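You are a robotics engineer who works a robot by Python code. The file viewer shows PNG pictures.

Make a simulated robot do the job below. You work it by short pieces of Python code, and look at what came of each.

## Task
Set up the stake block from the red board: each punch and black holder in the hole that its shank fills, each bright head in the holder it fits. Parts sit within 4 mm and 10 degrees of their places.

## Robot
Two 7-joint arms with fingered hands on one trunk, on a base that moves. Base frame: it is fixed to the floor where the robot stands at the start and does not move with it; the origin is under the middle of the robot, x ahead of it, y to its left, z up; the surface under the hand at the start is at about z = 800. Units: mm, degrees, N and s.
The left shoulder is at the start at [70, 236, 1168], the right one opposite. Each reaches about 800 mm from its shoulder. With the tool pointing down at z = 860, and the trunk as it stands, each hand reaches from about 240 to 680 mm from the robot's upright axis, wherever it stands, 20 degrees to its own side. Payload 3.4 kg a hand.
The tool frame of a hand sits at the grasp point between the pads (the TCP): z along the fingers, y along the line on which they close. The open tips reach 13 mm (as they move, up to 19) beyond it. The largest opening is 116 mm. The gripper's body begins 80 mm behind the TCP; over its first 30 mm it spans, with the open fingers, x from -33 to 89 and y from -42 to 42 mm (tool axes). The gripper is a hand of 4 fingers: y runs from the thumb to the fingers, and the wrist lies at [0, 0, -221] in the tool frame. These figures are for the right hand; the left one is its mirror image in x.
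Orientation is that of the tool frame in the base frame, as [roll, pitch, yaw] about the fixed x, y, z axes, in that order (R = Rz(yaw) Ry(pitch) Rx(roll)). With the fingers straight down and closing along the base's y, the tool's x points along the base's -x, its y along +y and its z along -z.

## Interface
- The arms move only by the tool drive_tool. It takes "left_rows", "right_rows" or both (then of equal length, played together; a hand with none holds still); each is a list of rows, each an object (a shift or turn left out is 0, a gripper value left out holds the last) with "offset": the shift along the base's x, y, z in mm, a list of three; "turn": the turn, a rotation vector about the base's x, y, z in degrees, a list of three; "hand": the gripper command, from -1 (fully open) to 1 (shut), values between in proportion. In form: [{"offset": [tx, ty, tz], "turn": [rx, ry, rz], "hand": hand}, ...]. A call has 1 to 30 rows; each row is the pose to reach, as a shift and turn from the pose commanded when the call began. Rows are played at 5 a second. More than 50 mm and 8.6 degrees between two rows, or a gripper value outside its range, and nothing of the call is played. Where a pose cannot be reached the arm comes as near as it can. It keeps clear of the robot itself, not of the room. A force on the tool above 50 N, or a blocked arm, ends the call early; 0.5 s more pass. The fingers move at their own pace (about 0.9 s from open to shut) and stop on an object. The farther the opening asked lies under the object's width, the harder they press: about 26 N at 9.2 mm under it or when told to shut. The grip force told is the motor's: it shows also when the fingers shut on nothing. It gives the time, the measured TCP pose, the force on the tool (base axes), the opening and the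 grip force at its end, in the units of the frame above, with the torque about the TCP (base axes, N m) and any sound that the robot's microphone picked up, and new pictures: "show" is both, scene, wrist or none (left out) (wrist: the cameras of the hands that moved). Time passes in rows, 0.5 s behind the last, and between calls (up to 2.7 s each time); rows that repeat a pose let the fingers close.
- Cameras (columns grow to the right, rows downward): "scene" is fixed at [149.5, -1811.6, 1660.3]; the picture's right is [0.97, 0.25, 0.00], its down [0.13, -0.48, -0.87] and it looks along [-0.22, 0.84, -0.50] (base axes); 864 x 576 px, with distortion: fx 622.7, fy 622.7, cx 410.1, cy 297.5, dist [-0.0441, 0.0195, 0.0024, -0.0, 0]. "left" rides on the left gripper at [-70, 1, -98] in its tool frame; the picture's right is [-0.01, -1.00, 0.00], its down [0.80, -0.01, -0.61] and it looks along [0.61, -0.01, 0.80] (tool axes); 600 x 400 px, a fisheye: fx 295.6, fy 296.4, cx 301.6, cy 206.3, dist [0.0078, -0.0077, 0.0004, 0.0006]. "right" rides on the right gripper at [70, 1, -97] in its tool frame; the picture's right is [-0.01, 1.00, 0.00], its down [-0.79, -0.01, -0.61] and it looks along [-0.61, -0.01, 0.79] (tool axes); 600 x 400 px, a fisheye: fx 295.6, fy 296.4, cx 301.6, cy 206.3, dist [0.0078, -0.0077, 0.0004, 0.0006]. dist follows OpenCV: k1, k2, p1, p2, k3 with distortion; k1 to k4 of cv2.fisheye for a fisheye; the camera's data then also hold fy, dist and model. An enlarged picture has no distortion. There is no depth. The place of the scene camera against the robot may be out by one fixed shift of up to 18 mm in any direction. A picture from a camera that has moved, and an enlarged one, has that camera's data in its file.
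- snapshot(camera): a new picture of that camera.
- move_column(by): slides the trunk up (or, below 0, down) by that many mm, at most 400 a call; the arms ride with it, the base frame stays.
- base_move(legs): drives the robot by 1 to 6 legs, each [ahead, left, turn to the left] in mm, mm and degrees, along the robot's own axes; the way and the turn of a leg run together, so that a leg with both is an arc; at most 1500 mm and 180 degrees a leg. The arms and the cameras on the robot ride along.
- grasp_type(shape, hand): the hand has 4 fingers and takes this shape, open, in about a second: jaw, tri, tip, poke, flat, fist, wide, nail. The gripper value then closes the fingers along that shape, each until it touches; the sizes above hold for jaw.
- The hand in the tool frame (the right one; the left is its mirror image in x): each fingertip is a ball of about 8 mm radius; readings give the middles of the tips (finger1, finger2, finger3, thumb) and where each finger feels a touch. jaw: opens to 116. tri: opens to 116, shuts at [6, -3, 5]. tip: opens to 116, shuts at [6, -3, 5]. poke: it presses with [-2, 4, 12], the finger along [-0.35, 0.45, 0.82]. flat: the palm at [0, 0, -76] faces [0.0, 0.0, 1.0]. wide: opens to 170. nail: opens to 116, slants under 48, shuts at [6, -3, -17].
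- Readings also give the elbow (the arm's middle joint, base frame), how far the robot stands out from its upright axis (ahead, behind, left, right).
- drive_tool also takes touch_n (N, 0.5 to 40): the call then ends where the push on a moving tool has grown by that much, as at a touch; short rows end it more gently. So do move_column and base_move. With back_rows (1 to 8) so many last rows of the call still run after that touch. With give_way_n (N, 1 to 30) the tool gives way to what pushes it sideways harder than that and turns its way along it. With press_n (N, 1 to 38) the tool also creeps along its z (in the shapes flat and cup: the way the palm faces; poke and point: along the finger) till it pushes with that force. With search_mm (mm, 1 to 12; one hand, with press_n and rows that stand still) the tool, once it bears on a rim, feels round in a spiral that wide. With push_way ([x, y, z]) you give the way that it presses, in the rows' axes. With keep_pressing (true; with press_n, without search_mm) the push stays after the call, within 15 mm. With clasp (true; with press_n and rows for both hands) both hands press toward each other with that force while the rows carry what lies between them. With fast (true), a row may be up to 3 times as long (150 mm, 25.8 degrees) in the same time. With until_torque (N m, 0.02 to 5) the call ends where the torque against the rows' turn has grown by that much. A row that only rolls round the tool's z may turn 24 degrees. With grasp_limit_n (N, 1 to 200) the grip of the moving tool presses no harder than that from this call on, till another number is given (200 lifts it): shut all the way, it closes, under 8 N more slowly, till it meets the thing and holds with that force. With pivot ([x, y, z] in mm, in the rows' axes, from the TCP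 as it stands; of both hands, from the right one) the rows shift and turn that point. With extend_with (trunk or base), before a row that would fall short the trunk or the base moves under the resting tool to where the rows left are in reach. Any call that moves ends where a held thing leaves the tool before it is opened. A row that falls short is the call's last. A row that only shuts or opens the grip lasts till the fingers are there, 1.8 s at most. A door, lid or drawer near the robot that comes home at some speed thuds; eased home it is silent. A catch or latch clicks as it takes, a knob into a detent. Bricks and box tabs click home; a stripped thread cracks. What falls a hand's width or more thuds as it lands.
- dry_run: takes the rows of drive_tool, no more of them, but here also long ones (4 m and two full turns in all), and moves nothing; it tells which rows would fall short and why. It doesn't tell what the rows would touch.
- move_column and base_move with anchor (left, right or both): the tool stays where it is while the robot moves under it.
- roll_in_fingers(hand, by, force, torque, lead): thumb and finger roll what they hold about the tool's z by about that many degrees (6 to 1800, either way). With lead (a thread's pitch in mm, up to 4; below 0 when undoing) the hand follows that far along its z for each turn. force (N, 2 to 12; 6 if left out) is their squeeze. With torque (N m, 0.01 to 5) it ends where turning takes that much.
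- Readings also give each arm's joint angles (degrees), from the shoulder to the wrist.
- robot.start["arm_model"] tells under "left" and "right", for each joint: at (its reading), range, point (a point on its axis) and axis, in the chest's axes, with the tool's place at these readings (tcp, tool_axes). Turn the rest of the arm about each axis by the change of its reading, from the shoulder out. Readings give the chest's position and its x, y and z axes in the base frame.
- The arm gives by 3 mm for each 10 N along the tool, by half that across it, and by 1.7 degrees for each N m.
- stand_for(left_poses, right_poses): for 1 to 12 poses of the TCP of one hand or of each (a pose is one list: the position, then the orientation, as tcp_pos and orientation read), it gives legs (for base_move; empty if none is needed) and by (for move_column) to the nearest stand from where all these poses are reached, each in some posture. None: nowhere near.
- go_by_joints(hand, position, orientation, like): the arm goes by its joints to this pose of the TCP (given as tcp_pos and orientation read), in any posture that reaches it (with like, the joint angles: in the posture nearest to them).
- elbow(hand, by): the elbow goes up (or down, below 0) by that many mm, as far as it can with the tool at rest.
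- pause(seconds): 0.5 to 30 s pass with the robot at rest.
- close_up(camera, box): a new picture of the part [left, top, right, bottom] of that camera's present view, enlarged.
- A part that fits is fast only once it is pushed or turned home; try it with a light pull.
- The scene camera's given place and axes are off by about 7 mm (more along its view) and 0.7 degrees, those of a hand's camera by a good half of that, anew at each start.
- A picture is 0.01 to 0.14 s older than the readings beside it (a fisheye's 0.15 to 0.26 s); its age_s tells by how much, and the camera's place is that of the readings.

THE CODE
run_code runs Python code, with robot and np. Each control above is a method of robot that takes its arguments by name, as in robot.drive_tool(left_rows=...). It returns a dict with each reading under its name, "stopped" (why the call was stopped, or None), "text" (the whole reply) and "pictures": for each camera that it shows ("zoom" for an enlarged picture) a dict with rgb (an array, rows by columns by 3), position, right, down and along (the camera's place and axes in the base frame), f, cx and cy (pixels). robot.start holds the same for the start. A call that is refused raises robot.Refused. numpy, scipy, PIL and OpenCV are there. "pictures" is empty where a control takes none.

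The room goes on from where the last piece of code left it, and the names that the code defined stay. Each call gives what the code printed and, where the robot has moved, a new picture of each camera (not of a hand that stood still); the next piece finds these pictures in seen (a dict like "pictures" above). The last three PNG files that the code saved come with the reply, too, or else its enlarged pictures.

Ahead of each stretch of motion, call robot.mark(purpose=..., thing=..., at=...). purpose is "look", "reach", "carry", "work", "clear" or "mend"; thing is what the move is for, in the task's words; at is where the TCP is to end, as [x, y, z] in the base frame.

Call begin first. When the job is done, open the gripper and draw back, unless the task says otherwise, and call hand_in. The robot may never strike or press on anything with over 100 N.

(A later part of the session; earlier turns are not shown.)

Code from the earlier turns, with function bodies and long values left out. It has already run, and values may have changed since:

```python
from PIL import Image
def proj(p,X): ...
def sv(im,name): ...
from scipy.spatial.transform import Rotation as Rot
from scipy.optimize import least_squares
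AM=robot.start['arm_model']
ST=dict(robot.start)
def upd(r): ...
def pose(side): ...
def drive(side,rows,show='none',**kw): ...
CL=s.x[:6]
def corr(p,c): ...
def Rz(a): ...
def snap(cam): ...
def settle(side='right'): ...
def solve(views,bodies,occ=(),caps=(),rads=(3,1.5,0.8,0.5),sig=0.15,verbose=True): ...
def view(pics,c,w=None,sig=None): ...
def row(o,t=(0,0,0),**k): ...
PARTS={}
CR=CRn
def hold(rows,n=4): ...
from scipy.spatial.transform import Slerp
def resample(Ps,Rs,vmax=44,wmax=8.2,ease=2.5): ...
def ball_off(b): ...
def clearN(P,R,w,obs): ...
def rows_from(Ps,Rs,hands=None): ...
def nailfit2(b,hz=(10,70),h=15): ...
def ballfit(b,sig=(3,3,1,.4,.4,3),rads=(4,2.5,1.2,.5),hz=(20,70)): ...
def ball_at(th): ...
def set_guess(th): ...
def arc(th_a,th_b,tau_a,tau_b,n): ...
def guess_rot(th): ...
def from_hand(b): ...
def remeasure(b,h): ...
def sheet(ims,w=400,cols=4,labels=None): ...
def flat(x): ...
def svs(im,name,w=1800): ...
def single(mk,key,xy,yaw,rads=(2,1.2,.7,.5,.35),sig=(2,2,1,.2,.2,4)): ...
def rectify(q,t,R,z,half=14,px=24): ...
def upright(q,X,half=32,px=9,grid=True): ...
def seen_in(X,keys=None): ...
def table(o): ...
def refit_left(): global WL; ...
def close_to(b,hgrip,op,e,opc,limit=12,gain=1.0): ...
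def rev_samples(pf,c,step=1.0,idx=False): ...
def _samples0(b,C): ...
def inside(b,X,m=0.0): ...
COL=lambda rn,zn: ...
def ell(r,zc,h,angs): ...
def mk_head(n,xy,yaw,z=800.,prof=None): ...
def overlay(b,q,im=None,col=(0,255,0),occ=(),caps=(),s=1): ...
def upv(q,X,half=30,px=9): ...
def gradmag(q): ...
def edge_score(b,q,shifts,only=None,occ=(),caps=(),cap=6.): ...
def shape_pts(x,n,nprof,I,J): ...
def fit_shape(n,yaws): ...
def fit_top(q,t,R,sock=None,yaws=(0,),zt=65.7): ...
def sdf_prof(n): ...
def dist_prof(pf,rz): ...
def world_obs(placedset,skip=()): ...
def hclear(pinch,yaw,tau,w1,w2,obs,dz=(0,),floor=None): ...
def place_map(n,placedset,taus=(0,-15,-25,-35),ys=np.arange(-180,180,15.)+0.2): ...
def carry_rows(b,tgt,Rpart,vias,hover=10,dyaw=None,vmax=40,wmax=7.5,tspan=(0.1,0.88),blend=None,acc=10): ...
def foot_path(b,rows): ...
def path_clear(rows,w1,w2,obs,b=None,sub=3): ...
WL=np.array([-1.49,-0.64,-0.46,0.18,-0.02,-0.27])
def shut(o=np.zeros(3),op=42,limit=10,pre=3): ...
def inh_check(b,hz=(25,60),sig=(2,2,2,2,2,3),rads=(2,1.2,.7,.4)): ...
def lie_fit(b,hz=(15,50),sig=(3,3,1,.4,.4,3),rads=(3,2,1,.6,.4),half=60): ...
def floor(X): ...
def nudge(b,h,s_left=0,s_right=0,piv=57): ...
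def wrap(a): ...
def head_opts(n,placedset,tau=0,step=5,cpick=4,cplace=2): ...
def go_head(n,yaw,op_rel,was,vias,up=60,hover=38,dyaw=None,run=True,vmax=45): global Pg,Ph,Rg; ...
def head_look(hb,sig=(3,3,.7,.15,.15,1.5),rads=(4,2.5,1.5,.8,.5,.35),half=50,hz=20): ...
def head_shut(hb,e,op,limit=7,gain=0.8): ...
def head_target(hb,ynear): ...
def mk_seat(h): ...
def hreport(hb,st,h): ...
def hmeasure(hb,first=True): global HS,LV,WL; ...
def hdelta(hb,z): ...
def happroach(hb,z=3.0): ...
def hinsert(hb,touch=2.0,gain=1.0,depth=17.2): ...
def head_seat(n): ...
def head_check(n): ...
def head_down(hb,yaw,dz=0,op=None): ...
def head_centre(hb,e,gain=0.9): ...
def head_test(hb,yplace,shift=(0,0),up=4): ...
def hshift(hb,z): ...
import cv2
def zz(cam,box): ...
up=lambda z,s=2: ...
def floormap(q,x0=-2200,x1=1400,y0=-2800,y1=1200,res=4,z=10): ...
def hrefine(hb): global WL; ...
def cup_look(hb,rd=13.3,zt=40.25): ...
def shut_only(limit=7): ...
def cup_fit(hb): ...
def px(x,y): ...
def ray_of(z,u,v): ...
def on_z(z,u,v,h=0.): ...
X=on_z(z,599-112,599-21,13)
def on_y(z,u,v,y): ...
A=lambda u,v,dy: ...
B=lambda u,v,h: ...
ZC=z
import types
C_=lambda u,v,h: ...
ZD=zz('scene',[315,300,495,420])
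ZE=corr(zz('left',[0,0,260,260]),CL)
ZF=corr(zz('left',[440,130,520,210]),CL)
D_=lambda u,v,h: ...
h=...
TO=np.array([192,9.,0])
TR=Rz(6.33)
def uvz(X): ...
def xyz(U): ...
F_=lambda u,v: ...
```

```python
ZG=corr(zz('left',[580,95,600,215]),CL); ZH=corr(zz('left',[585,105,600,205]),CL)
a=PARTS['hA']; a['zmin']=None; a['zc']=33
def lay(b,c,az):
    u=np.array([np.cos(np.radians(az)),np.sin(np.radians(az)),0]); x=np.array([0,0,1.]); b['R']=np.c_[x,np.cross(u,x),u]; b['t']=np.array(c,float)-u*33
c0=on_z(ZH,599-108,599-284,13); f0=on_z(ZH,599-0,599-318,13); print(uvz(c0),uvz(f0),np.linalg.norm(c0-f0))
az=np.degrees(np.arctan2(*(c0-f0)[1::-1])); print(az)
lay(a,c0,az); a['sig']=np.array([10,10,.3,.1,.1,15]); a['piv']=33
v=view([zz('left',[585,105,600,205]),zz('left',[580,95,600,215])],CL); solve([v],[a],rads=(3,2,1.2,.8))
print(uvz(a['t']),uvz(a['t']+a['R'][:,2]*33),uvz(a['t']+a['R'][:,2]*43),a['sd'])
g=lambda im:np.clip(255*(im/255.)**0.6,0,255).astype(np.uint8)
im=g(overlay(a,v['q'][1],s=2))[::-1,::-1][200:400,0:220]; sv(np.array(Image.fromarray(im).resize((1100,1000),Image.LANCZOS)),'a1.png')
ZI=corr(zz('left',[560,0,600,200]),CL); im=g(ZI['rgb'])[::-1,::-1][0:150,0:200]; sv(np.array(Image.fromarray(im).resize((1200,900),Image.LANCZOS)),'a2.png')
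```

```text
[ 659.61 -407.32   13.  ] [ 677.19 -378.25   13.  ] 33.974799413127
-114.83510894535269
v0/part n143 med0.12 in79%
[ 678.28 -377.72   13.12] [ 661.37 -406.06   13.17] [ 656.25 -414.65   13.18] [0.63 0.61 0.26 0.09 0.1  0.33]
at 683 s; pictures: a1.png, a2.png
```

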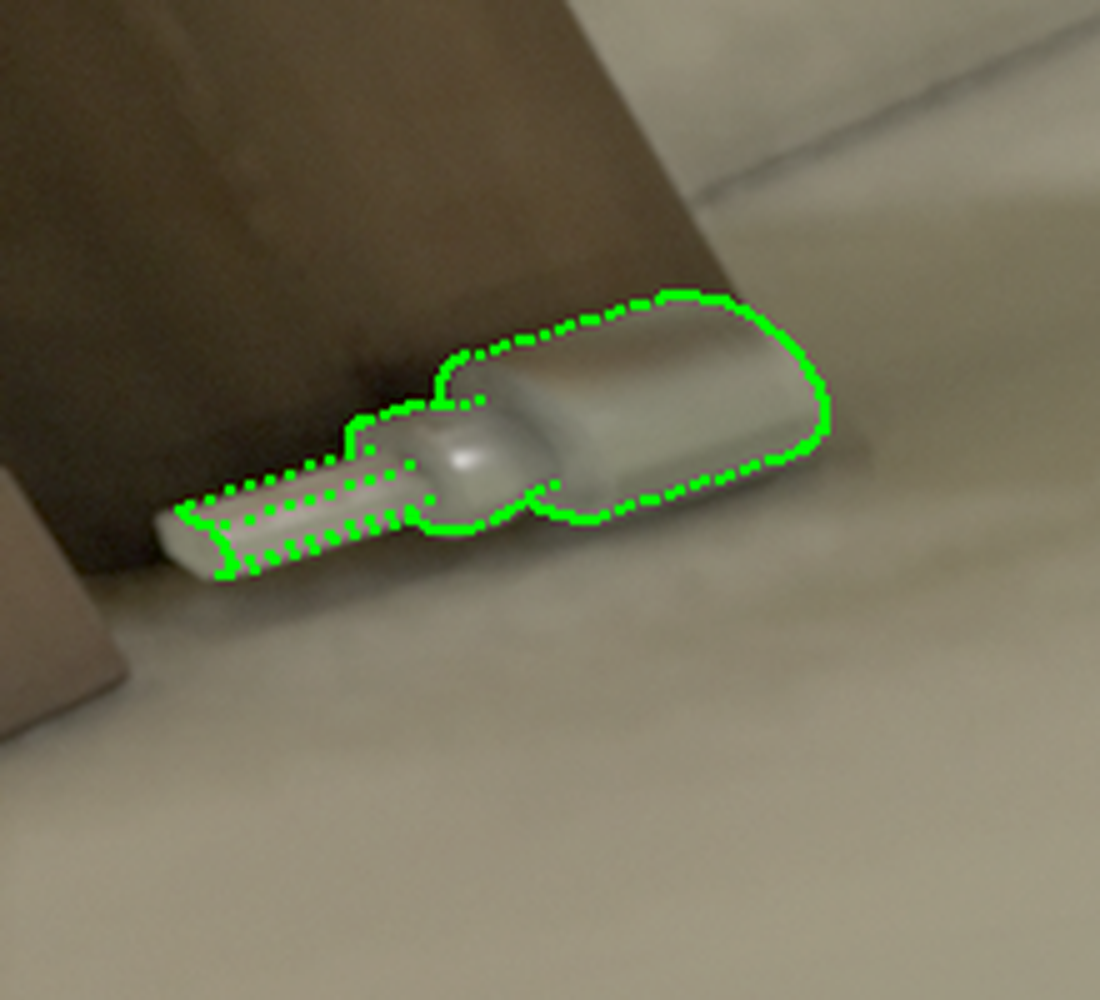

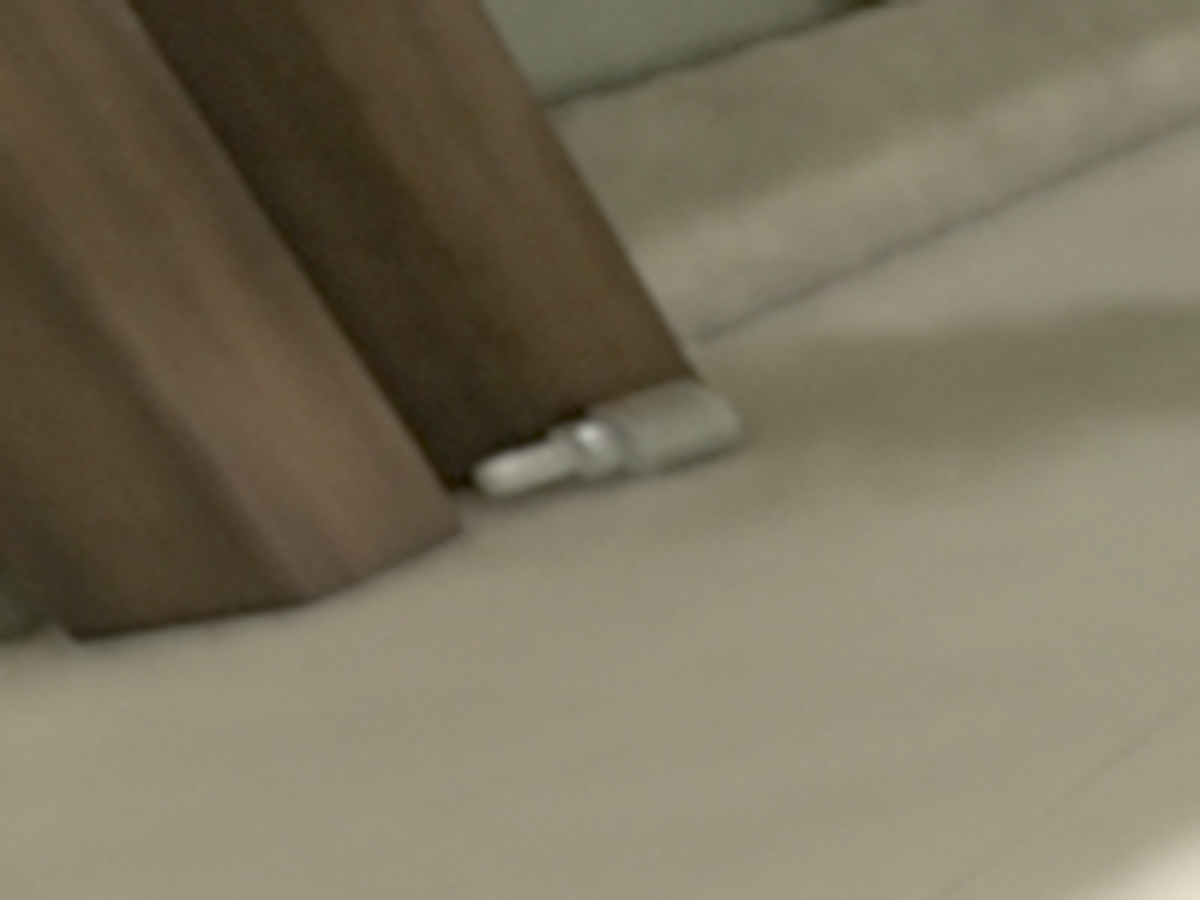

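```python
def rod(a,th):
    K=np.array([[0,-a[2],a[1]],[a[2],0,-a[0]],[-a[1],a[0],0]]); return np.eye(3)+np.sin(th)*K+(1-np.cos(th))*K@K
AXS={s:(np.array(AM[s]['axis'])/np.linalg.norm(AM[s]['axis'],axis=1)[:,None],np.array(AM[s]['point']),np.array(AM[s]['at']),np.array(AM[s]['tcp']),np.array(AM[s]['tool_axes']).T,np.array(AM[s]['range'])) for s in('left','right')}
def fkf(side,q,ch,CA):
    ax,pt,at,tcp,ta,_=AXS[side]; R=np.eye(3); t=np.zeros(3); pts=[]
    for i in range(7):
        pts.append(R@pt[i]+t); Ri=rod(ax[i],np.radians(q[i]-at[i])); t=R@(pt[i]-Ri@pt[i])+t; R=R@Ri
    return CA@(R@tcp+t)+ch,CA@R@ta,np.array(pts)@CA.T+ch
def ikf(side,P,R,ch,CA,q0,w=0.02):
    rg=AXS[side][5]; q0=np.clip(q0,rg[:,0]+.01,rg[:,1]-.01)
    def f(q):
        p,T,_=fkf(side,q,ch,CA); return np.r_[p-P,200*cv2.Rodrigues(T@R.T)[0].ravel(),w*(q-q0)]
    s=least_squares(f,q0,bounds=(rg[:,0],rg[:,1]),max_nfev=60); return s.x,np.linalg.norm(s.fun[:6])
BOX={'top':((0,740),(-380,880),(766,800)),'apronF':((30,60),(-372,870),(695,766)),'apronR':((30,730),(-372,-335),(695,766)),'legFR':((34,81),(-375,-328),(0,766)),'legRR':((680,726),(-372,-327),(0,766)),'legFL':((30,75),(822,870),(0,766)),
 'leg2F':((228,274),(-457,-408),(0,800)),'leg2R':((680,726),(-457,-410),(0,800)),'shelf':((228,726),(-1400,-408),(232,265)),'top2':((220,740),(-1400,-385),(720,850)),'box':((280,700),(445,760),(0,200)),'wallR':((750,900),(-3000,900),(0,2000)),'wallL':((-3000,900),(868,1000),(0,2000)),
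 'scrap':((-1500,-885),(-450,200),(0,190)),'gas':((-1420,-1060),(400,760),(0,700))}
def env_d(X,skip=()):
    U=uvz(X); out={}
    for k,b in BOX.items():
        if k in skip: continue
        b=np.array(b,float); d=np.maximum(b[:,0]-U,U-b[:,1]); out[k]=np.linalg.norm(np.maximum(d,0),axis=1)+np.minimum(d.max(1),0)
    return out
def arm_pts(P,R,pts,side,w=66):
    sh,el,wr=pts[1],pts[3],pts[5]; L=np.linspace(0,1,7)[:,None]; sx=-1 if side=='left' else 1
    G=np.array([[0,0,-190],[0,0,-160],[0,0,-130],[0,0,-100],[sx*70,0,-100],[sx*50,0,-130]]+[[x,s*y,z] for x in(-19,19) for s in(-1,1) for y,z in((25,-78),((w+45)/2,-40),(w,5))],float)
    return np.vstack([sh+L*(el-sh),el+L*(wr-el),P+G@R.T]),np.r_[80,65,58,58,58,62,72, 72,58,48,46,46,46,52, 42,40,42,48,26,16,np.tile([14,13,9],4)]
def body_pts(bx,by,h,cz):
    A_=np.radians(np.arange(0,360,6.)); ring=np.c_[np.cos(A_),np.sin(A_)]
    rr=np.c_[np.sign(ring[:,0])*120+115*ring[:,0],np.sign(ring[:,1])*107+115*ring[:,1]]
    g=lambda xs,ys,zs:np.array([[x,y,z] for x in xs for y in ys for z in zs],float)
    parts={'base':np.c_[np.vstack([ring*264,rr]),np.full(120,100.)],'col':g((-167,-55),(-100,0,100),np.arange(300,1050,50)),'rhead':g((12,70,135),(-62,0,62),cz+np.arange(165,325,20)),'neck':g((15,82),(-33,33),cz+np.arange(66,200,20)),'chest':g((-35,50,137),(-162,-80,0,80,162),(cz-145,cz+68))}
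    return {k:v@Rz(h).T+[bx,by,0] for k,v in parts.items()}
def clr(bx,by,h,cz,qL=None,qR=None,wL=95,top=4,skip=()):
    out=[]; parts={k:(v,0) for k,v in body_pts(bx,by,h,cz).items()}; ch=np.array([bx,by,cz])
    for s,q,w in(('left',qL,wL),('right',qR,66)):
        if q is not None:
            P,R,pts=fkf(s,q,ch,Rz(h)); X,r=arm_pts(P,R,pts,s,w); parts[s+'arm']=(X[:14],r[:14]); parts[s+'hand']=(X[14:],r[14:]); out.append((float((X[:,2]-r).min()),s,'floor'))
    for k,(X,r) in parts.items():
        for n_,d in env_d(X,skip).items(): out.append((float((d-r).min()),k,n_))
    return [(round(a),b,c) for a,b,c in sorted(out)[:top]]
qL=np.array(ST['left_joint angles']); qR=np.array(ST['right_joint angles'])
print(fkf('left',qL,np.array(ST['chest position']),np.array(ST['chest axes']).T)[0],ST['left_tcp_pos'])
HF=-83.7; SF=xyz([-124,-88,0]); S1=np.array([-350,SF[1]+(-350-SF[0])*0.111]); print(SF,S1)
for s in np.linspace(0,1,9): print(round(s,2),clr(-444+(S1[0]+444)*s,238+(S1[1]-238)*s,HF*s,662,qL,qR))
print('final body',clr(SF[0],SF[1],HF,494,top=6))
```

```text
[  0.26 416.85 331.68] [2.1, 415.6, 329.4]
[ 78.46 -92.14   0.  ] [-350.   -139.69]
0.0 [(32, 'base', 'scrap'), (78, 'leftarm', 'wallL'), (150, 'col', 'scrap'), (168, 'leftarm', 'apronF')]
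0.12 [(24, 'base', 'scrap'), (146, 'col', 'scrap'), (147, 'leftarm', 'apronF'), (184, 'leftarm', 'wallL')]
0.25 [(21, 'base', 'scrap'), (138, 'leftarm', 'apronF'), (147, 'col', 'scrap'), (163, 'righthand', 'scrap')]
0.38 [(22, 'base', 'scrap'), (108, 'leftarm', 'apronF'), (131, 'leftarm', 'top'), (137, 'righthand', 'scrap')]
0.5 [(29, 'base', 'scrap'), (76, 'leftarm', 'apronF'), (109, 'leftarm', 'top'), (136, 'righthand', 'scrap')]
0.62 [(42, 'base', 'scrap'), (60, 'leftarm', 'apronF'), (100, 'leftarm', 'top'), (111, 'leftarm', 'legFR')]
0.75 [(53, 'base', 'scrap'), (56, 'leftarm', 'apronF'), (94, 'leftarm', 'legFR'), (98, 'leftarm', 'top')]
0.88 [(60, 'base', 'scrap'), (66, 'leftarm', 'apronF'), (101, 'leftarm', 'legFR'), (103, 'leftarm', 'top')]
1.0 [(66, 'base', 'scrap'), (68, 'leftarm', 'legFR'), (89, 'leftarm', 'apronF'), (89, 'leftarm', 'apronR')]
final body [(15, 'base', 'legFR'), (24, 'col', 'top'), (54, 'col', 'apronF'), (62, 'rhead', 'top'), (92, 'rhead', 'apronF'), (103, 'chest', 'legFR')]
at 683 s; pictures: none, as the robot has not moved
```

```python
bx,by,h=ST['robot x, y, heading']
def leg_to(x,y,hh):
    bx,by,h=ST['robot x, y, heading']; d=Rz(-h)@np.array([x-bx,y-by,0]); return [float(d[0]),float(d[1]),float(wrap(hh-h))]
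print(leg_to(S1[0],S1[1],HF))
print(robot.base_move.__doc__)
```

```text
[96.17734786312363, -377.3955572378823, -83.4]
None
at 683 s; pictures: none, as the robot has not moved
```

```python
def Vm(th):
    t=np.radians(th)
    return np.eye(2) if abs(t)<1e-6 else np.array([[np.sin(t),-(1-np.cos(t))],[1-np.cos(t),np.sin(t)]])/t
def arc_to(x,y,hh,frm=None):
    bx,by,h=frm or ST['robot x, y, heading']; th=float(wrap(hh-h)); a=np.linalg.solve(Vm(th),(Rz(-h)@np.array([x-bx,y-by,0]))[:2]); return [float(a[0]),float(a[1]),th]
def arc_path(leg,frm=None,n=9):
    bx,by,h=frm or ST['robot x, y, heading']; return [tuple(np.array([bx,by])+Rz(h)[:2,:2]@Vm(leg[2]*s)@(np.array(leg[:2])*s))+(h+leg[2]*s,) for s in np.linspace(0,1,n)]
l1=[20.,-190.,0.]; f1=arc_path(l1)[-1]; l2=arc_to(S1[0]-10,S1[1],HF,f1); print(l1,l2)
for p in arc_path(l1,n=3)+arc_path(l2,f1): print(np.round(p),clr(*p,662,qL,qR))
print('if chord:',np.round(np.array(f1[:2])+l2[:2]),[clr(f1[0]+l2[0]*s,f1[1]+l2[1]*s,HF*s,662,qL,qR,top=2) for s in (.5,.75,1)])
l0=arc_to(S1[0]-10,S1[1],HF); print(l0)
for p in arc_path(l0): print(np.round(p),clr(*p,662,qL,qR,top=3))
```

```text
[20.0, -190.0, 0.0] [190.48325420739585, -104.95596537823116, -83.4]
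[-444.  238.   -0.] [(32, 'base', 'scrap'), (79, 'leftarm', 'wallL'), (150, 'col', 'scrap'), (167, 'leftarm', 'apronF')]
[-435.  143.   -0.] [(14, 'base', 'scrap'), (148, 'col', 'scrap'), (168, 'leftarm', 'apronF'), (174, 'leftarm', 'wallL')]
[-425.   48.   -0.] [(12, 'base', 'scrap'), (148, 'col', 'scrap'), (168, 'leftarm', 'apronF'), (204, 'lefthand', 'apronF')]
[-425.   48.   -0.] [(12, 'base', 'scrap'), (148, 'col', 'scrap'), (168, 'leftarm', 'apronF'), (204, 'lefthand', 'apronF')]
[-403.   33.  -11.] [(32, 'base', 'scrap'), (142, 'leftarm', 'apronF'), (154, 'col', 'scrap'), (180, 'lefthand', 'apronF')]
[-384.   14.  -21.] [(43, 'base', 'scrap'), (126, 'leftarm', 'apronF'), (150, 'leftarm', 'top'), (162, 'col', 'scrap')]
[-368.   -9.  -32.] [(51, 'base', 'scrap'), (83, 'leftarm', 'apronF'), (113, 'leftarm', 'top'), (141, 'righthand', 'scrap')]
[-357.  -33.  -42.] [(52, 'leftarm', 'apronF'), (60, 'base', 'scrap'), (96, 'leftarm', 'top'), (107, 'lefthand', 'legFR')]
[-350.  -60.  -52.] [(40, 'leftarm', 'apronF'), (43, 'leftarm', 'legFR'), (65, 'lefthand', 'legFR'), (70, 'base', 'scrap')]
[-349.  -87.  -63.] [(42, 'leftarm', 'apronF'), (73, 'leftarm', 'legFR'), (73, 'base', 'scrap'), (91, 'leftarm', 'top')]
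[-352. -114.  -73.] [(60, 'leftarm', 'apronF'), (67, 'base', 'scrap'), (83, 'leftarm', 'legFR'), (100, 'leftarm', 'top')]
[-360. -140.  -84.] [(56, 'base', 'scrap'), (78, 'leftarm', 'legFR'), (97, 'leftarm', 'apronF'), (98, 'leftarm', 'apronR')]
if chord: [-235.  -57.] [[(33, 'leftarm', 'apronF'), (88, 'leftarm', 'top')], [(2, 'leftarm', 'legFR'), (14, 'leftarm', 'apronF')], [(-4, 'leftarm', 'legFR'), (15, 'leftarm', 'apronF')]]
[345.10303868341947, -245.60472390147106, -83.4]
[-444.  238.   -0.] [(32, 'base', 'scrap'), (79, 'leftarm', 'wallL'), (150, 'col', 'scrap')]
[-404.  204.  -11.] [(53, 'base', 'scrap'), (137, 'leftarm', 'apronF'), (167, 'col', 'scrap')]
[-371.  162.  -21.] [(71, 'base', 'scrap'), (109, 'leftarm', 'apronF'), (131, 'leftarm', 'top')]
[-346.  116.  -32.] [(55, 'leftarm', 'apronF'), (86, 'base', 'scrap'), (97, 'leftarm', 'top')]
[-330.   65.  -42.] [(28, 'leftarm', 'apronF'), (86, 'leftarm', 'top'), (98, 'base', 'scrap')]
[-323.   13.  -52.] [(21, 'leftarm', 'apronF'), (85, 'leftarm', 'top'), (86, 'leftarm', 'legFR')]
[-326.  -40.  -63.] [(26, 'leftarm', 'apronF'), (47, 'leftarm', 'legFR'), (75, 'lefthand', 'legFR')]
[-339.  -91.  -73.] [(48, 'leftarm', 'apronF'), (82, 'leftarm', 'legFR'), (83, 'base', 'scrap')]
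[-360. -140.  -84.] [(56, 'base', 'scrap'), (78, 'leftarm', 'legFR'), (97, 'leftarm', 'apronF')]
at 683 s; pictures: none, as the robot has not moved
```

```python
S1=np.array([-368,SF[1]+(-368-SF[0])*0.111]); l1=leg_to(S1[0],S1[1],ST['robot x, y, heading'][2]); l2=[0.,0.,float(HF-ST['robot x, y, heading'][2])]; f1=arc_path(l1)[-1]
cl=[clr(*p,662,qL,qR,top=1)[0] for p in arc_path(l1,n=4)+arc_path(l2,f1)]; print(l1,l2,cl)
robot.mark(purpose='mend',thing='fallen bright head under the table',at=[float(x) for x in xyz([660,-405,30])])
r=upd(robot.base_move(legs=[l1,l2])); print(r['text'])
```

```text
[78.18805605840512, -379.48777719875824, 0.0] [0.0, 0.0, -83.4] [(32, 'base', 'scrap'), (25, 'base', 'scrap'), (37, 'base', 'scrap'), (48, 'base', 'scrap'), (48, 'base', 'scrap'), (48, 'base', 'scrap'), (41, 'base', 'scrap'), (36, 'base', 'scrap'), (37, 'base', 'scrap'), (43, 'base', 'scrap'), (48, 'base', 'scrap'), (48, 'base', 'scrap'), (48, 'base', 'scrap')]
time_s: 689.3
left_tcp_pos: [-150.3, -572.5, 328.8]
left_orientation: [-180.0, -35.2, 167.4]
left_contact_force: [0.2, 0.8, -0.2]
left_ft_torque: [0.01, 0.02, 0.0]
left_opening: 167.6
left_gripper_force: 0.1
left_shape: wide
left_fingertips: [[-18.9, 94.3, -13.8], [18.5, 91.7, -11.9], [18.8, -94.5, -12.7], [-19.2, -92.7, -12.1]]
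left_joint angles: [72.7, 56.4, -93.5, 90.5, -63.0, 65.3, 4.0]
left_elbow: [97.1, -336.3, 608.7]
right_tcp_pos: [-935.8, -320.7, 339.9]
right_orientation: [-179.9, -0.1, -35.0]
right_contact_force: [-0.3, -0.1, 0.4]
right_ft_torque: [0.0, -0.02, -0.02]
right_opening: 116.2
right_gripper_force: 0.1
right_shape: tip
right_fingertips: [[19.5, 66.0, 4.8], [-19.2, 66.2, 4.3], [-18.9, -66.3, 4.6], [19.6, -65.9, 5.4]]
right_joint angles: [66.7, 136.1, -103.1, 114.5, -85.6, 56.5, -164.5]
right_elbow: [-824.6, -89.5, 725.9]
trunk travel left (down, up): [-168.0, 772.0]
robot x, y, heading: [-372.4, -144.4, -84.4]
stands out: [555.0, 263.0, 513.0, 648.0]
chest position: [-372.9, -143.8, 661.5]
chest axes: [[0.0942, -0.9955, -0.0011], [0.9955, 0.0942, 0.0007], [-0.0006, -0.0012, 1.0]]
at 689 s; pictures: scene, right, left
```

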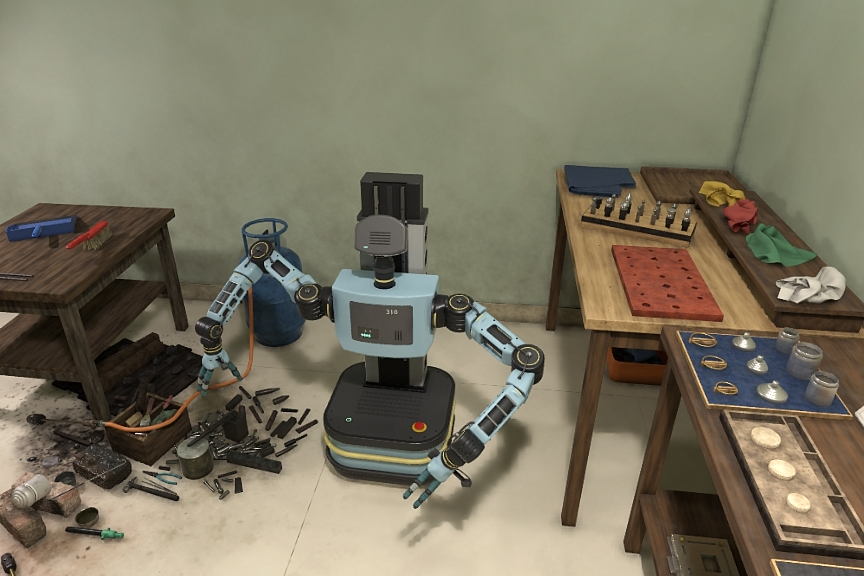

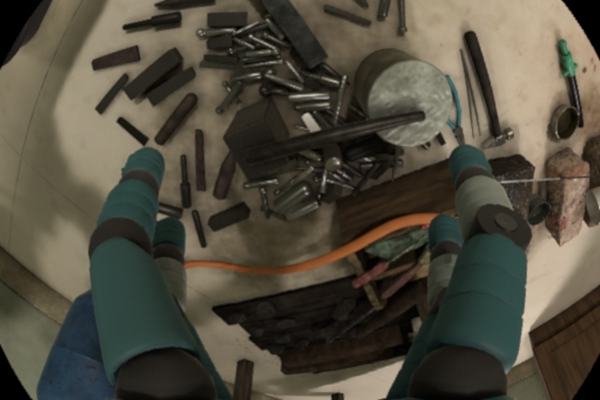

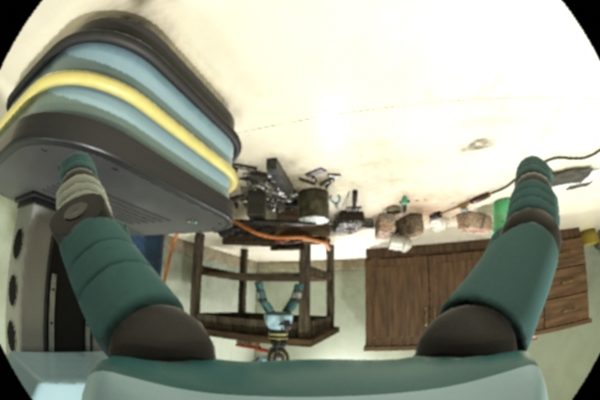

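```python
r=upd(robot.grasp_type(shape='poke',hand='left')); print(r['left_fingertips'],r['left_opening'])
ZA=zz('scene',[320,160,470,260]); ZB2=zz('scene',[385,430,505,510]); sv(np.hstack([ZA['rgb'],ZB2['rgb']]),'a1.png')
bx,by,h=ST['robot x, y, heading']
def on_rx(z,u,v,xr):
    C,d=ray_of(z,u,v); Cr=Rz(-h)@(C-[bx,by,0]); dr=Rz(-h)@d; return (Cr+dr*(xr-Cr[0])/dr[0]).round(0)
sv(snap('left')['rgb'],'a2.png')
```

```text
[[-19.4, 12.7, -17.2], [19.4, 11.2, -15.8], [19.2, -11.5, -17.8], [-1.9, 3.0, 6.0]] 0.0
at 691 s; pictures: scene, left, a1.png, a2.png
```

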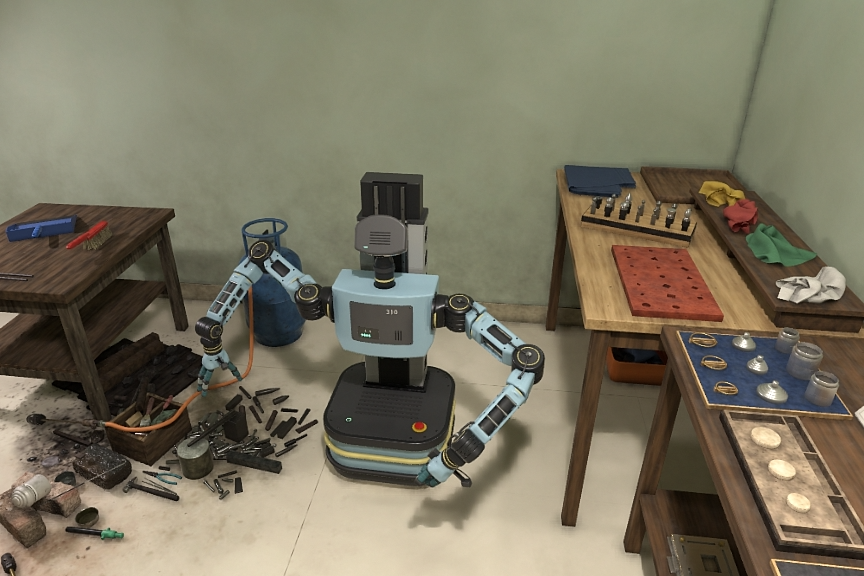

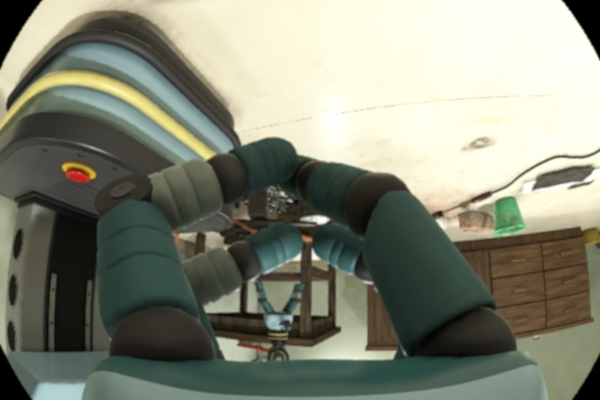

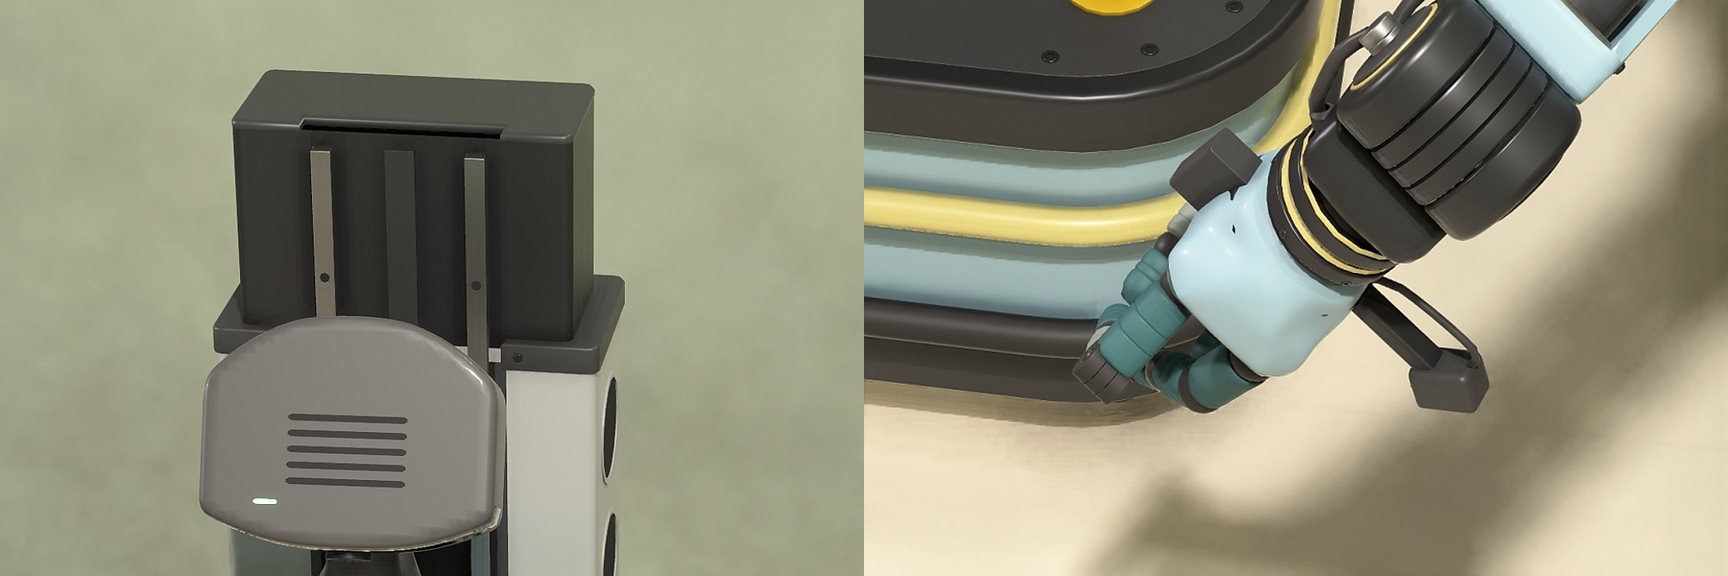

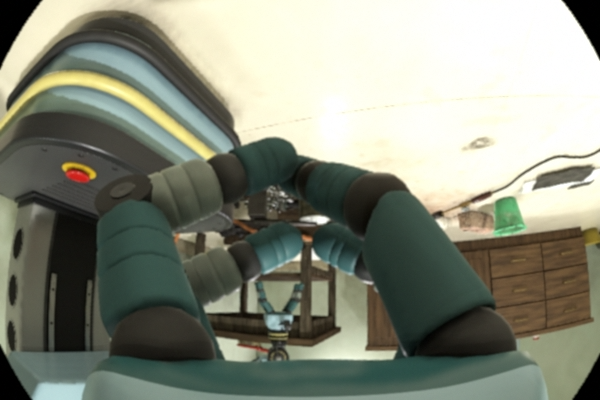

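```python
print('head w',on_rx(ZA,200,490,110),on_rx(ZA,503,500,110),'col',on_rx(ZA,214,330,-55),on_rx(ZA,600,350,-55))
def finger_chain(t,base):
    t=np.array(t,float); B_=np.array(base,float); d=np.linalg.norm(t-B_); e=(t-B_)/d; a=(48**2-49.6**2+d*d)/(2*d); o=np.array([0,np.sign(B_[1]),0.]); o=o-e*(o@e); o/=np.linalg.norm(o)
    return B_,B_+e*a+o*np.sqrt(max(48**2-a*a,0)),t
BASES_L=[(-19,25,-78),(19,25,-78),(19,-25,-78),(-19,-25,-78)]
def handL(tips):
    X=[];r=[];id_=[]
    for k,(t,b) in enumerate(zip(tips,BASES_L)):
        B_,K,T=finger_chain(t,b)
        for s in np.linspace(0,1,9): X.append(T+(K-T)*s); r.append(8.7+2.3*s); id_.append(k)
        for s in np.linspace(0,1,6): X.append(K+(B_-K)*s); r.append(12.5); id_.append(k)
    for p in [[x,y,z] for x in(-20,0,20) for y in(-28,0,28) for z in(-90,-110)]: X.append(p); r.append(15); id_.append(4)
    for p,rr in (([-76,0,-106],20),([-55,0,-130],12),([42,0,-112],20),([0,0,-140],38),([0,0,-175],42),([0,0,-221],52)): X.append(p); r.append(rr); id_.append(5)
    return np.array(X,float),np.array(r),np.array(id_)
TIPS_P=[[-19.2,12,-17],[19.2,12,-16.5],[19.2,-12,-17],[-1.9,3.3,6]]
HX,Hr,Hi=handL(TIPS_P); TT=np.array(TIPS_P[3])
a=PARTS['hA']; ax_=a['R'][:,2]; nrm=np.array([-ax_[1],ax_[0],0]); nrm*=np.sign(nrm[0]); print(ax_,nrm)
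def head_d(X,b):
    U=(X-b['t'])@b['R']; return dist_prof(sdf_prof('hA'),np.c_[np.hypot(U[:,0],U[:,1]),U[:,2]])
def ori(az,al,ro):
    r_=np.array([np.cos(np.radians(az)),np.sin(np.radians(az)),0]); k=np.array([0,0,1.]); z=np.cos(np.radians(al))*r_-np.sin(np.radians(al))*k; b=-np.sin(np.radians(al))*r_-np.cos(np.radians(al))*k
    return np.c_[np.cross(b,z),b,z]@Rz(ro)
SH=np.r_[SF[:2],494]+Rz(HF)@[66.7,236.5,0]
def tip_at(phi,s,back=0): return a['t']+ax_*s+21.7*(np.sin(np.radians(phi))*nrm+np.cos(np.radians(phi))*np.array([0,0,1.]))-nrm*back
res_=[]
for az in range(-45,16,5):
  for al in range(35,66,5):
    for ro in range(-180,180,15):
        R=ori(az,al,ro); T=tip_at(35,33); P=T-R@TT; W=P-221*R[:,2]
        if np.linalg.norm(W-SH)>572: continue
        X=P+HX@R.T; E=env_d(X[1:]); ce=min((E[k]-Hr[1:]).min() for k in('legRR','leg2R','shelf'))
        m=np.ones(len(X),bool); m[45:47]=False
        ce=min((env_d(X[m])[k]-Hr[m]).min() for k in('legRR','leg2R','shelf'))
        m[47]=False; chd=(head_d(X[m],a)-Hr[m]).min()
        T2=tip_at(65,33,15); X2=X+T2-T; a2=dict(a,t=a['t']-nrm*15); ch2=(head_d(X2[m],a2)-Hr[m]).min(); fl=(X2[m,2]-Hr[m]).min()
        res_.append((min(ce,chd+3,ch2+3,fl),az,al,ro,ce,chd,ch2,fl,np.linalg.norm(W-SH)))
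res_.sort(reverse=True)
for x in res_[:25]: print(np.round(x,0))
print(uvz(tip_at(35,33)))
```

```text
head w [110. -66. 884.] [110.  91. 890.] col [-55. -97. 901.] [-55. 117. 904.]
[-0.41 -0.91  0.  ] [ 0.91 -0.41  0.  ]
[  2.  10.  40.  60.   2.   5.   1.   6. 569.]
[  1.   5.  40.  60.   2.   3.  -2.   6. 562.]
[  1. -20.  45.  30.   1.   6.  -2.   4. 547.]
[  0.  10.  35.  60.   3.   3.  -0.   0. 571.]
[  0.   5.  35.  60.   3.   2.  -2.   0. 563.]
[  0. -15.  45.  30.   0.   7.  -0.   4. 548.]
[  0.  10.  35. -60.   3.   2.  -3.   3. 567.]
[  0.  10.  40. -60.   0.   3.  -2.   9. 566.]
[  0. -10.  45.  45.   1.   5.  -3.   6. 550.]
[  0.  10.  40.  45.   1.   8.   5.   0. 569.]
[  0.   5.  40.  45.   1.   6.   3.   0. 562.]
[  0.   0.  40.  45.   2.   5.   1.   0. 555.]
[  0.  -5.  40.  45.   2.   4.  -2.   0. 550.]
[  0. -10.  45.  30.   0.   8.   2.   4. 550.]
[ -0. -15.  40.   0.  -0.   8.  -2.   0. 545.]
[ -0. -10.  40.   0.  -0.   8.  -2.   0. 547.]
[ -0. -20.  40.   0.  -0.   9.  -0.   0. 544.]
[ -1.   0.  40. -75.   3.   3.  -4.  14. 553.]
[ -1. -25.  40.   0.  -1.   9.  -0.   0. 545.]
[ -1.   5.  40. -75.   1.   4.  -4.  14. 559.]
[ -1. -10.  40.  45.   2.   3.  -4.   0. 547.]
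[ -1.  10.  40. -75.   1.   5.  -4.  14. 566.]
[ -1.  10.  40.  75.   3.   2.  -4.  11. 569.]
[ -1. -30.  40.   0.  -1.  10.  -1.   0. 548.]
[ -1. -15.  45.  45.   2.   4.  -4.   6. 548.]
[ 672.06 -412.44   30.94]
at 691 s; pictures: none, as the robot has not moved
```

```python
SF=xyz([-128,-88,0]); chF=np.r_[SF[:2],494]; CAF=Rz(HF)
qL=np.array(ST['left_joint angles']); ch=np.array(ST['chest position']); CA=Rz(ST['robot x, y, heading'][2])
Rs_=ori(3,55,30); Ps_=xyz([470,-195,160]); Rp_=ori(-15,45,30); Pp_=tip_at(30,33)-Rp_@TT
rng=np.random.default_rng(0); rg=AXS['left'][5]; sols=[]
for k in range(40):
    q,e=ikf('left',Ps_,Rs_,chF,CAF,qL if k==0 else rg[:,0]+(rg[:,1]-rg[:,0])*rng.uniform(.15,.85,7))
    if e<1:
        q2=q
        for s in (.33,.66,1): q2,e2=ikf('left',Ps_+(Pp_-Ps_)*s,Slerp([0,1],Rot.from_matrix([Rs_,Rp_]))(s).as_matrix(),chF,CAF,q2)
        sols.append((np.abs(q-qL).max(),k,q.round(0),uvz(fkf('left',q,chF,CAF)[2][3]).round(0),q2.round(0),round(e2,1)))
print(qL)
for s in sorted(sols,key=lambda s:s[0])[:14]: print(*s)
```

```text
[ 72.7  56.5 -93.5  90.5 -62.9  65.2   4. ]
91.22409426966126 0 [  83.  147. -123.  133. -154.   59.   70.] [279.  61. 506.] [  63.   71. -136.   49. -151.   15.  104.] 0.0
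91.3567802469801 1 [  76.  143. -121.  133. -154.   56.   76.] [292.  47. 529.] [  60.   72. -131.   49. -150.   16.  101.] 0.0
92.02306730016835 19 [  67.  139. -119.  133. -155.   53.   84.] [306.  27. 555.] [  56.   73. -126.   49. -149.   16.   97.] 0.0
93.237576561628 28 [  58.  136. -115.  133. -156.   50.   92.] [318.   3. 578.] [  52.   73. -119.   49. -148.   17.   93.] 0.0
103.92914955933651 11 [-14. 131. -75. 133.   3. -39. -26.] [ 333. -199.  646.] [   8.   72.  -49.   49.   32.  -23. -116.] 0.0
104.12345525228638 18 [ -9. 130. -78. 133.   5. -39. -30.] [ 336. -184.  646.] [  11.   73.  -55.   49.   32.  -23. -113.] 0.0
106.16926194722618 38 [ 14. 129. -91. 133.  13. -41. -51.] [ 340. -118.  638.] [  26.   75.  -78.   49.   33.  -21. -104.] 0.0
108.96662410103733 9 [  32.  130. -101.  133.   18.  -44.  -66.] [336. -69. 622.] [ 38.  75. -96.  49.  33. -19. -97.] 0.0
111.94882195511872 8 [  46.  132. -109.  133.   22.  -47.  -77.] [329. -31. 602.] [  46.   74. -109.   49.   32.  -18.  -92.] 0.0
117.25670184041198 4 [  23.  129.  -97.  133. -164.   42.  121.] [339. -92. 631.] [  32.   75.  -88.   49. -147.   20.   80.] 0.0
126.12841075218599 31 [-53. 144. -58. 133. -16. -42.  19.] [ 289. -330.  606.] [-66.  98.  -0.  70.  21. -18. -75.] 50.5
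148.873207767388 13 [ -66.   13.   55.  133. -158.   72.   38.] [194.  76. 373.] [  -6.   48.   17.   49. -164.   33.   19.] 0.0
148.87388902170775 30 [ -66.   13.   55.  133. -158.   72.   38.] [194.  76. 373.] [  -6.   48.   17.   49. -164.   33.   19.] 0.0
148.88120009748823 27 [ -66.   13.   55.  133. -158.   72.   38.] [194.  76. 373.] [  -6.   48.   17.   49. -164.   33.   19.] 0.0
at 691 s; pictures: none, as the robot has not moved
```

```python
def rowsS(side,Ps,Rs,hands=None):
    P,R=pose(side); rows=[]; last=np.zeros(3)
    for k,(p,r_) in enumerate(zip(Ps,Rs)):
        rv=Rot.from_matrix(r_@R.T).as_rotvec(degrees=True); a_=np.linalg.norm(rv)
        if a_>1e-6:
            alt=-rv/a_*(360-a_)
            if np.linalg.norm(alt-last)<np.linalg.norm(rv-last): rv=alt
        last=rv; rows.append(row(p-P,rv,**({} if hands is None else {'hand':float(hands[k])})))
    return rows
from scipy.interpolate import CubicSpline, PchipInterpolator
from scipy.spatial.transform import RotationSpline
def spline_path(side,keys,vmax=40,wmax=8,ease=2.5):
    settle(side); P,R=pose(side); Ps=np.array([P]+[k[0] for k in keys]); Rr=Rot.from_matrix(np.array([R]+[k[1] for k in keys]))
    d=np.maximum(np.linalg.norm(np.diff(Ps,axis=0),axis=1)/vmax,np.degrees((Rr[1:]*Rr[:-1].inv()).magnitude())/wmax)+1e-3; s=np.r_[0,np.cumsum(d)]; u=np.linspace(0,s[-1],200)
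    Pd=PchipInterpolator(s,Ps)(u) if len(keys)>1 else P+(Ps[1]-P)*(u/s[-1])[:,None]; Rd=(RotationSpline(s,Rr)(u) if len(keys)>1 else Slerp(s,Rr)(np.minimum(u,s[-1]))).as_matrix()
    return resample(Pd,Rd,vmax,wmax,ease)
def arm_now(side):
    bx,by,h=ST['robot x, y, heading']; return np.array(ST[side+'_joint angles']),np.array(ST['chest position']),np.array(ST['chest axes']).T
def check_left(Ps,Rs,tips=None,show=True,skip=()):
    q,ch,CA=arm_now('left'); HX,Hr,_=handL(tips or ST['left_fingertips']); out=[]
    for k,(P,R) in enumerate(zip(Ps,Rs)):
        q,e=ikf('left',P,R,ch,CA,q); _,_,pts=fkf('left',q,ch,CA); X,r=arm_pts(P,R,pts,'left'); X=np.vstack([X[:14],P+HX@R.T]); r=np.r_[r[:14],Hr]
        c=min(((d-r).min(),n_) for n_,d in env_d(X,skip).items()); out.append((k,round(e),round(c[0]),c[1],round((X[:,2]-r).min()),q.round(0).astype(int).tolist(),uvz(pts[3]).round(0).astype(int).tolist()))
    if show:
        for o in out[::max(1,len(out)//12)]+[min(out,key=lambda o:o[2]),out[-1]]: print(*o)
    return out
print(np.array(ST['chest axes']).round(2),fkf('left',*arm_now('left'))[0],fkf('left',qL,ch,CA)[0],ST['left_tcp_pos'])
P,R=pose('left'); Rs_=ori(3,68,30); print(Rot.from_matrix(Rs_@R.T).as_rotvec(degrees=True))
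```

```text
[[ 0.1 -1.  -0. ]
 [ 1.   0.1  0. ]
 [-0.  -0.   1. ]] [-149.78 -568.54  330.72] [-148.27 -568.07  331.14] [-150.9, -573.1, 329.5]
[  3.04 -53.57  76.29]
at 691 s; pictures: none, as the robot has not moved
```

```python
P,R=pose('left'); SL=Slerp([0,1],Rot.from_matrix([R,Rs_])); u0=uvz(np.r_[ST['robot x, y, heading'][:2],0]); print(u0); du=u0[0]+128
keys=[(xyz([-160,-420,215]),SL(.5).as_matrix()),(xyz([-25,-235,175]),SL(.85).as_matrix()),(xyz([530+du,-185,170]),Rs_)]
Ps,Rs=spline_path('left',keys); rows=rowsS('left',Ps,Rs); o=check_left(Ps,Rs); print(len(rows),robot.dry_run(left_rows=rows)['text'][:400])
```

```text
[-577.87  -90.24    0.  ]
0 0 92 legFR 308 [72, 57, -94, 90, -64, 64, 4] [-130, -326, 608]
1 0 83 legFR 295 [71, 61, -95, 92, -66, 63, 6] [-120, -312, 609]
2 0 74 legFR 279 [70, 66, -96, 94, -69, 60, 9] [-107, -293, 612]
3 0 70 legFR 263 [69, 70, -98, 97, -73, 57, 12] [-97, -274, 616]
4 0 68 apronF 248 [68, 75, -100, 99, -77, 54, 16] [-88, -255, 620]
5 0 59 apronF 233 [67, 79, -101, 101, -81, 50, 20] [-81, -236, 625]
6 0 52 apronF 220 [65, 83, -103, 103, -86, 47, 25] [-76, -217, 630]
7 0 46 apronF 208 [64, 87, -105, 104, -92, 44, 31] [-72, -200, 636]
8 0 41 apronF 198 [62, 90, -107, 106, -98, 41, 38] [-69, -183, 642]
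9 0 36 apronF 189 [60, 94, -109, 108, -105, 37, 46] [-68, -167, 650]
10 0 33 apronF 181 [58, 97, -112, 110, -114, 34, 55] [-68, -152, 657]
11 0 31 apronF 174 [57, 100, -115, 111, -123, 32, 64] [-69, -138, 664]
12 0 31 apronF 168 [57, 103, -120, 111, -132, 29, 74] [-70, -126, 669]
13 0 32 apronF 163 [59, 105, -126, 111, -140, 28, 83] [-72, -115, 672]
14 0 34 apronF 160 [61, 107, -131, 108, -147, 26, 90] [-74, -105, 673]
15 0 35 apronF 157 [63, 107, -135, 104, -149, 25, 95] [-75, -100, 671]
16 0 36 apronF 156 [65, 107, -137, 98, -150, 22, 98] [-74, -101, 668]
17 0 36 apronF 155 [66, 105, -139, 93, -149, 20, 100] [-73, -105, 665]
18 0 36 apronF 155 [66, 105, -140, 91, -148, 19, 101] [-73, -108, 663]
11 0 31 apronF 174 [57, 100, -115, 111, -123, 32, 64] [-69, -138, 664]
18 0 36 apronF 155 [66, 105, -140, 91, -148, 19, 101] [-73, -108, 663]
19 every row is in reach
left fingertips at the last pose, as now bent (base frame): [[284.0, -145.0, 187.0], [268.0, -179.0, 180.0], [287.0, -190.0, 189.0], [293.0, -165.0, 166.0]]
at 691 s; pictures: scene
```

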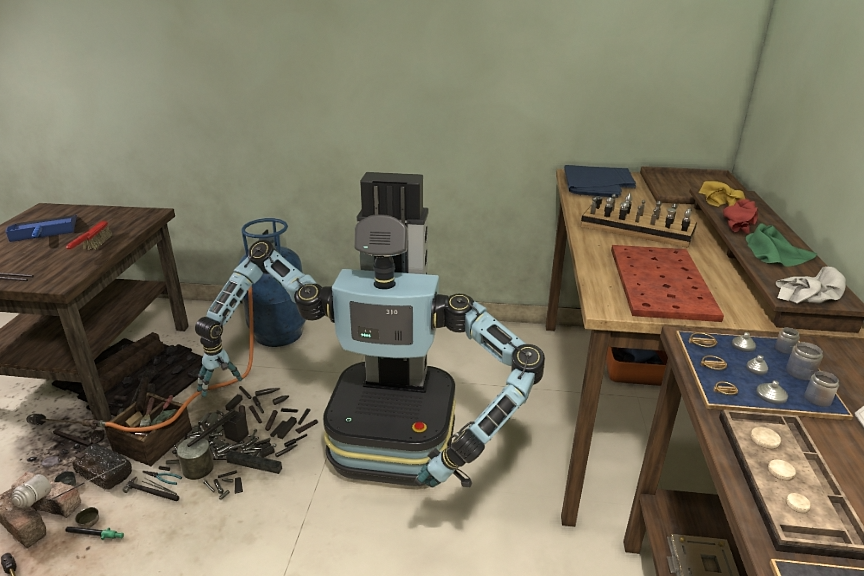

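```python
qs=snap('scene'); qr=corr(snap('right'),CR)
def tri2(qa,ua,qb,ub):
    A_=np.zeros((3,3)); b_=np.zeros(3)
    def fit(X): return np.r_[proj(qa,X)-ua,proj(qb,X)-ub]
    s=least_squares(fit,[-950,-350,100]); return s.x.round(0),s.fun.round(1)
print('can top',tri2(qs,(193,451),qr,(408,102)),'anvil top',tri2(qs,(234,413),qr,(250,142)),'rod',tri2(qs,(236,412),qr,(252,153)))
print(pose('right')[0])
```

```text
can top (array([-1044.,  -412.,    70.]), array([-4.2, -1.7, -1.2, -1.2])) anvil top (array([-968., -218.,   95.]), array([-0.8,  0.2, -0.3, -0.1])) rod (array([-985., -201.,   79.]), array([-4.1,  0.9, -1.5, -0.4]))
[-936.3 -321.7  337.6]
at 691 s; pictures: none, as the robot has not moved
```

```python
r=upd(robot.move_column(by=-166)); print(r['stopped'],r['chest position'],r['right_tcp_pos'],r['left_tcp_pos'],r['trunk travel left (down, up)'])
P,R=pose('left'); SL=Slerp([0,1],Rot.from_matrix([R,Rs_]))
keys=[(xyz([-160,-420,115]),SL(.5).as_matrix()),(xyz([-20,-235,105]),SL(.85).as_matrix()),(xyz([530+du,-185,120]),Rs_)]
Ps,Rs=spline_path('left',keys); rows=rowsS('left',Ps,Rs); o=check_left(Ps,Rs); d_=robot.dry_run(left_rows=rows)['text']; print(len(rows),d_[:400])
if 'every row is in reach' in d_ and min(x[2] for x in o)>35:
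    r=drive('left',hold(rows,2)); print(uvz(r['left_elbow']),r['chest position'])
```

```text
None [-371.9, -143.6, 496.7] [-936.7, -322.7, 174.1] [-150.4, -571.6, 164.5] [-2.0, 938.0]
0 0 90 legFR 147 [73, 58, -94, 91, -64, 65, 5] [-128, -325, 444]
1 0 79 legFR 140 [73, 62, -95, 94, -66, 63, 8] [-116, -308, 449]
2 0 69 legFR 132 [73, 68, -96, 98, -70, 61, 12] [-100, -284, 456]
3 0 68 legFR 124 [72, 74, -98, 102, -74, 59, 16] [-88, -259, 463]
4 0 75 legFR 116 [72, 80, -99, 105, -79, 57, 20] [-78, -233, 470]
5 0 86 legFR 110 [71, 86, -100, 108, -84, 56, 25] [-72, -207, 477]
6 0 95 legFR 104 [70, 92, -101, 111, -89, 54, 30] [-68, -181, 485]
7 0 92 legFR 100 [69, 97, -102, 114, -94, 52, 35] [-67, -155, 494]
8 0 73 legFR 97 [67, 103, -103, 117, -100, 50, 40] [-69, -129, 504]
9 0 61 legFR 95 [66, 109, -105, 120, -105, 48, 45] [-73, -104, 516]
10 0 64 legFR 93 [64, 115, -107, 123, -111, 46, 49] [-81, -80, 528]
11 0 74 legFR 92 [63, 120, -110, 124, -116, 43, 53] [-90, -58, 538]
12 0 58 legFR 90 [63, 124, -113, 124, -121, 41, 56] [-99, -40, 547]
13 0 45 legFR 90 [63, 128, -116, 123, -124, 38, 59] [-108, -26, 552]
14 0 52 legFR 92 [64, 130, -118, 119, -125, 37, 60] [-113, -18, 554]
15 0 69 legFR 98 [62, 130, -117, 115, -124, 35, 61] [-115, -18, 559]
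16 0 80 legFR 103 [62, 130, -117, 111, -123, 34, 60] [-114, -19, 560]
17 0 86 legFR 105 [62, 130, -116, 109, -122, 33, 60] [-114, -19, 559]
13 0 45 legFR 90 [63, 128, -116, 123, -124, 38, 59] [-108, -26, 552]
17 0 86 legFR 105 [62, 130, -116, 109, -122, 33, 60] [-114, -19, 559]
18 every row is in reach
left fingertips at the last pose, as now bent (base frame): [[283.0, -145.0, 138.0], [267.0, -179.0, 131.0], [287.0, -190.0, 139.0], [295.0, -166.0, 113.0]]
t 698.6 stop None | pos [293.2, -166.6, 118.5] ori [-160.7, 10.7, -115.1] F [0.1, -0.4, 0.8] open 0.0 gf 0.0 q [64.1, 130.5, -117.6, 108.8, -122.0, 33.7, 58.6]
[-118.36  -19.37  555.2 ] [-372.1, -142.7, 498.3]
at 699 s; pictures: scene, right, left
```

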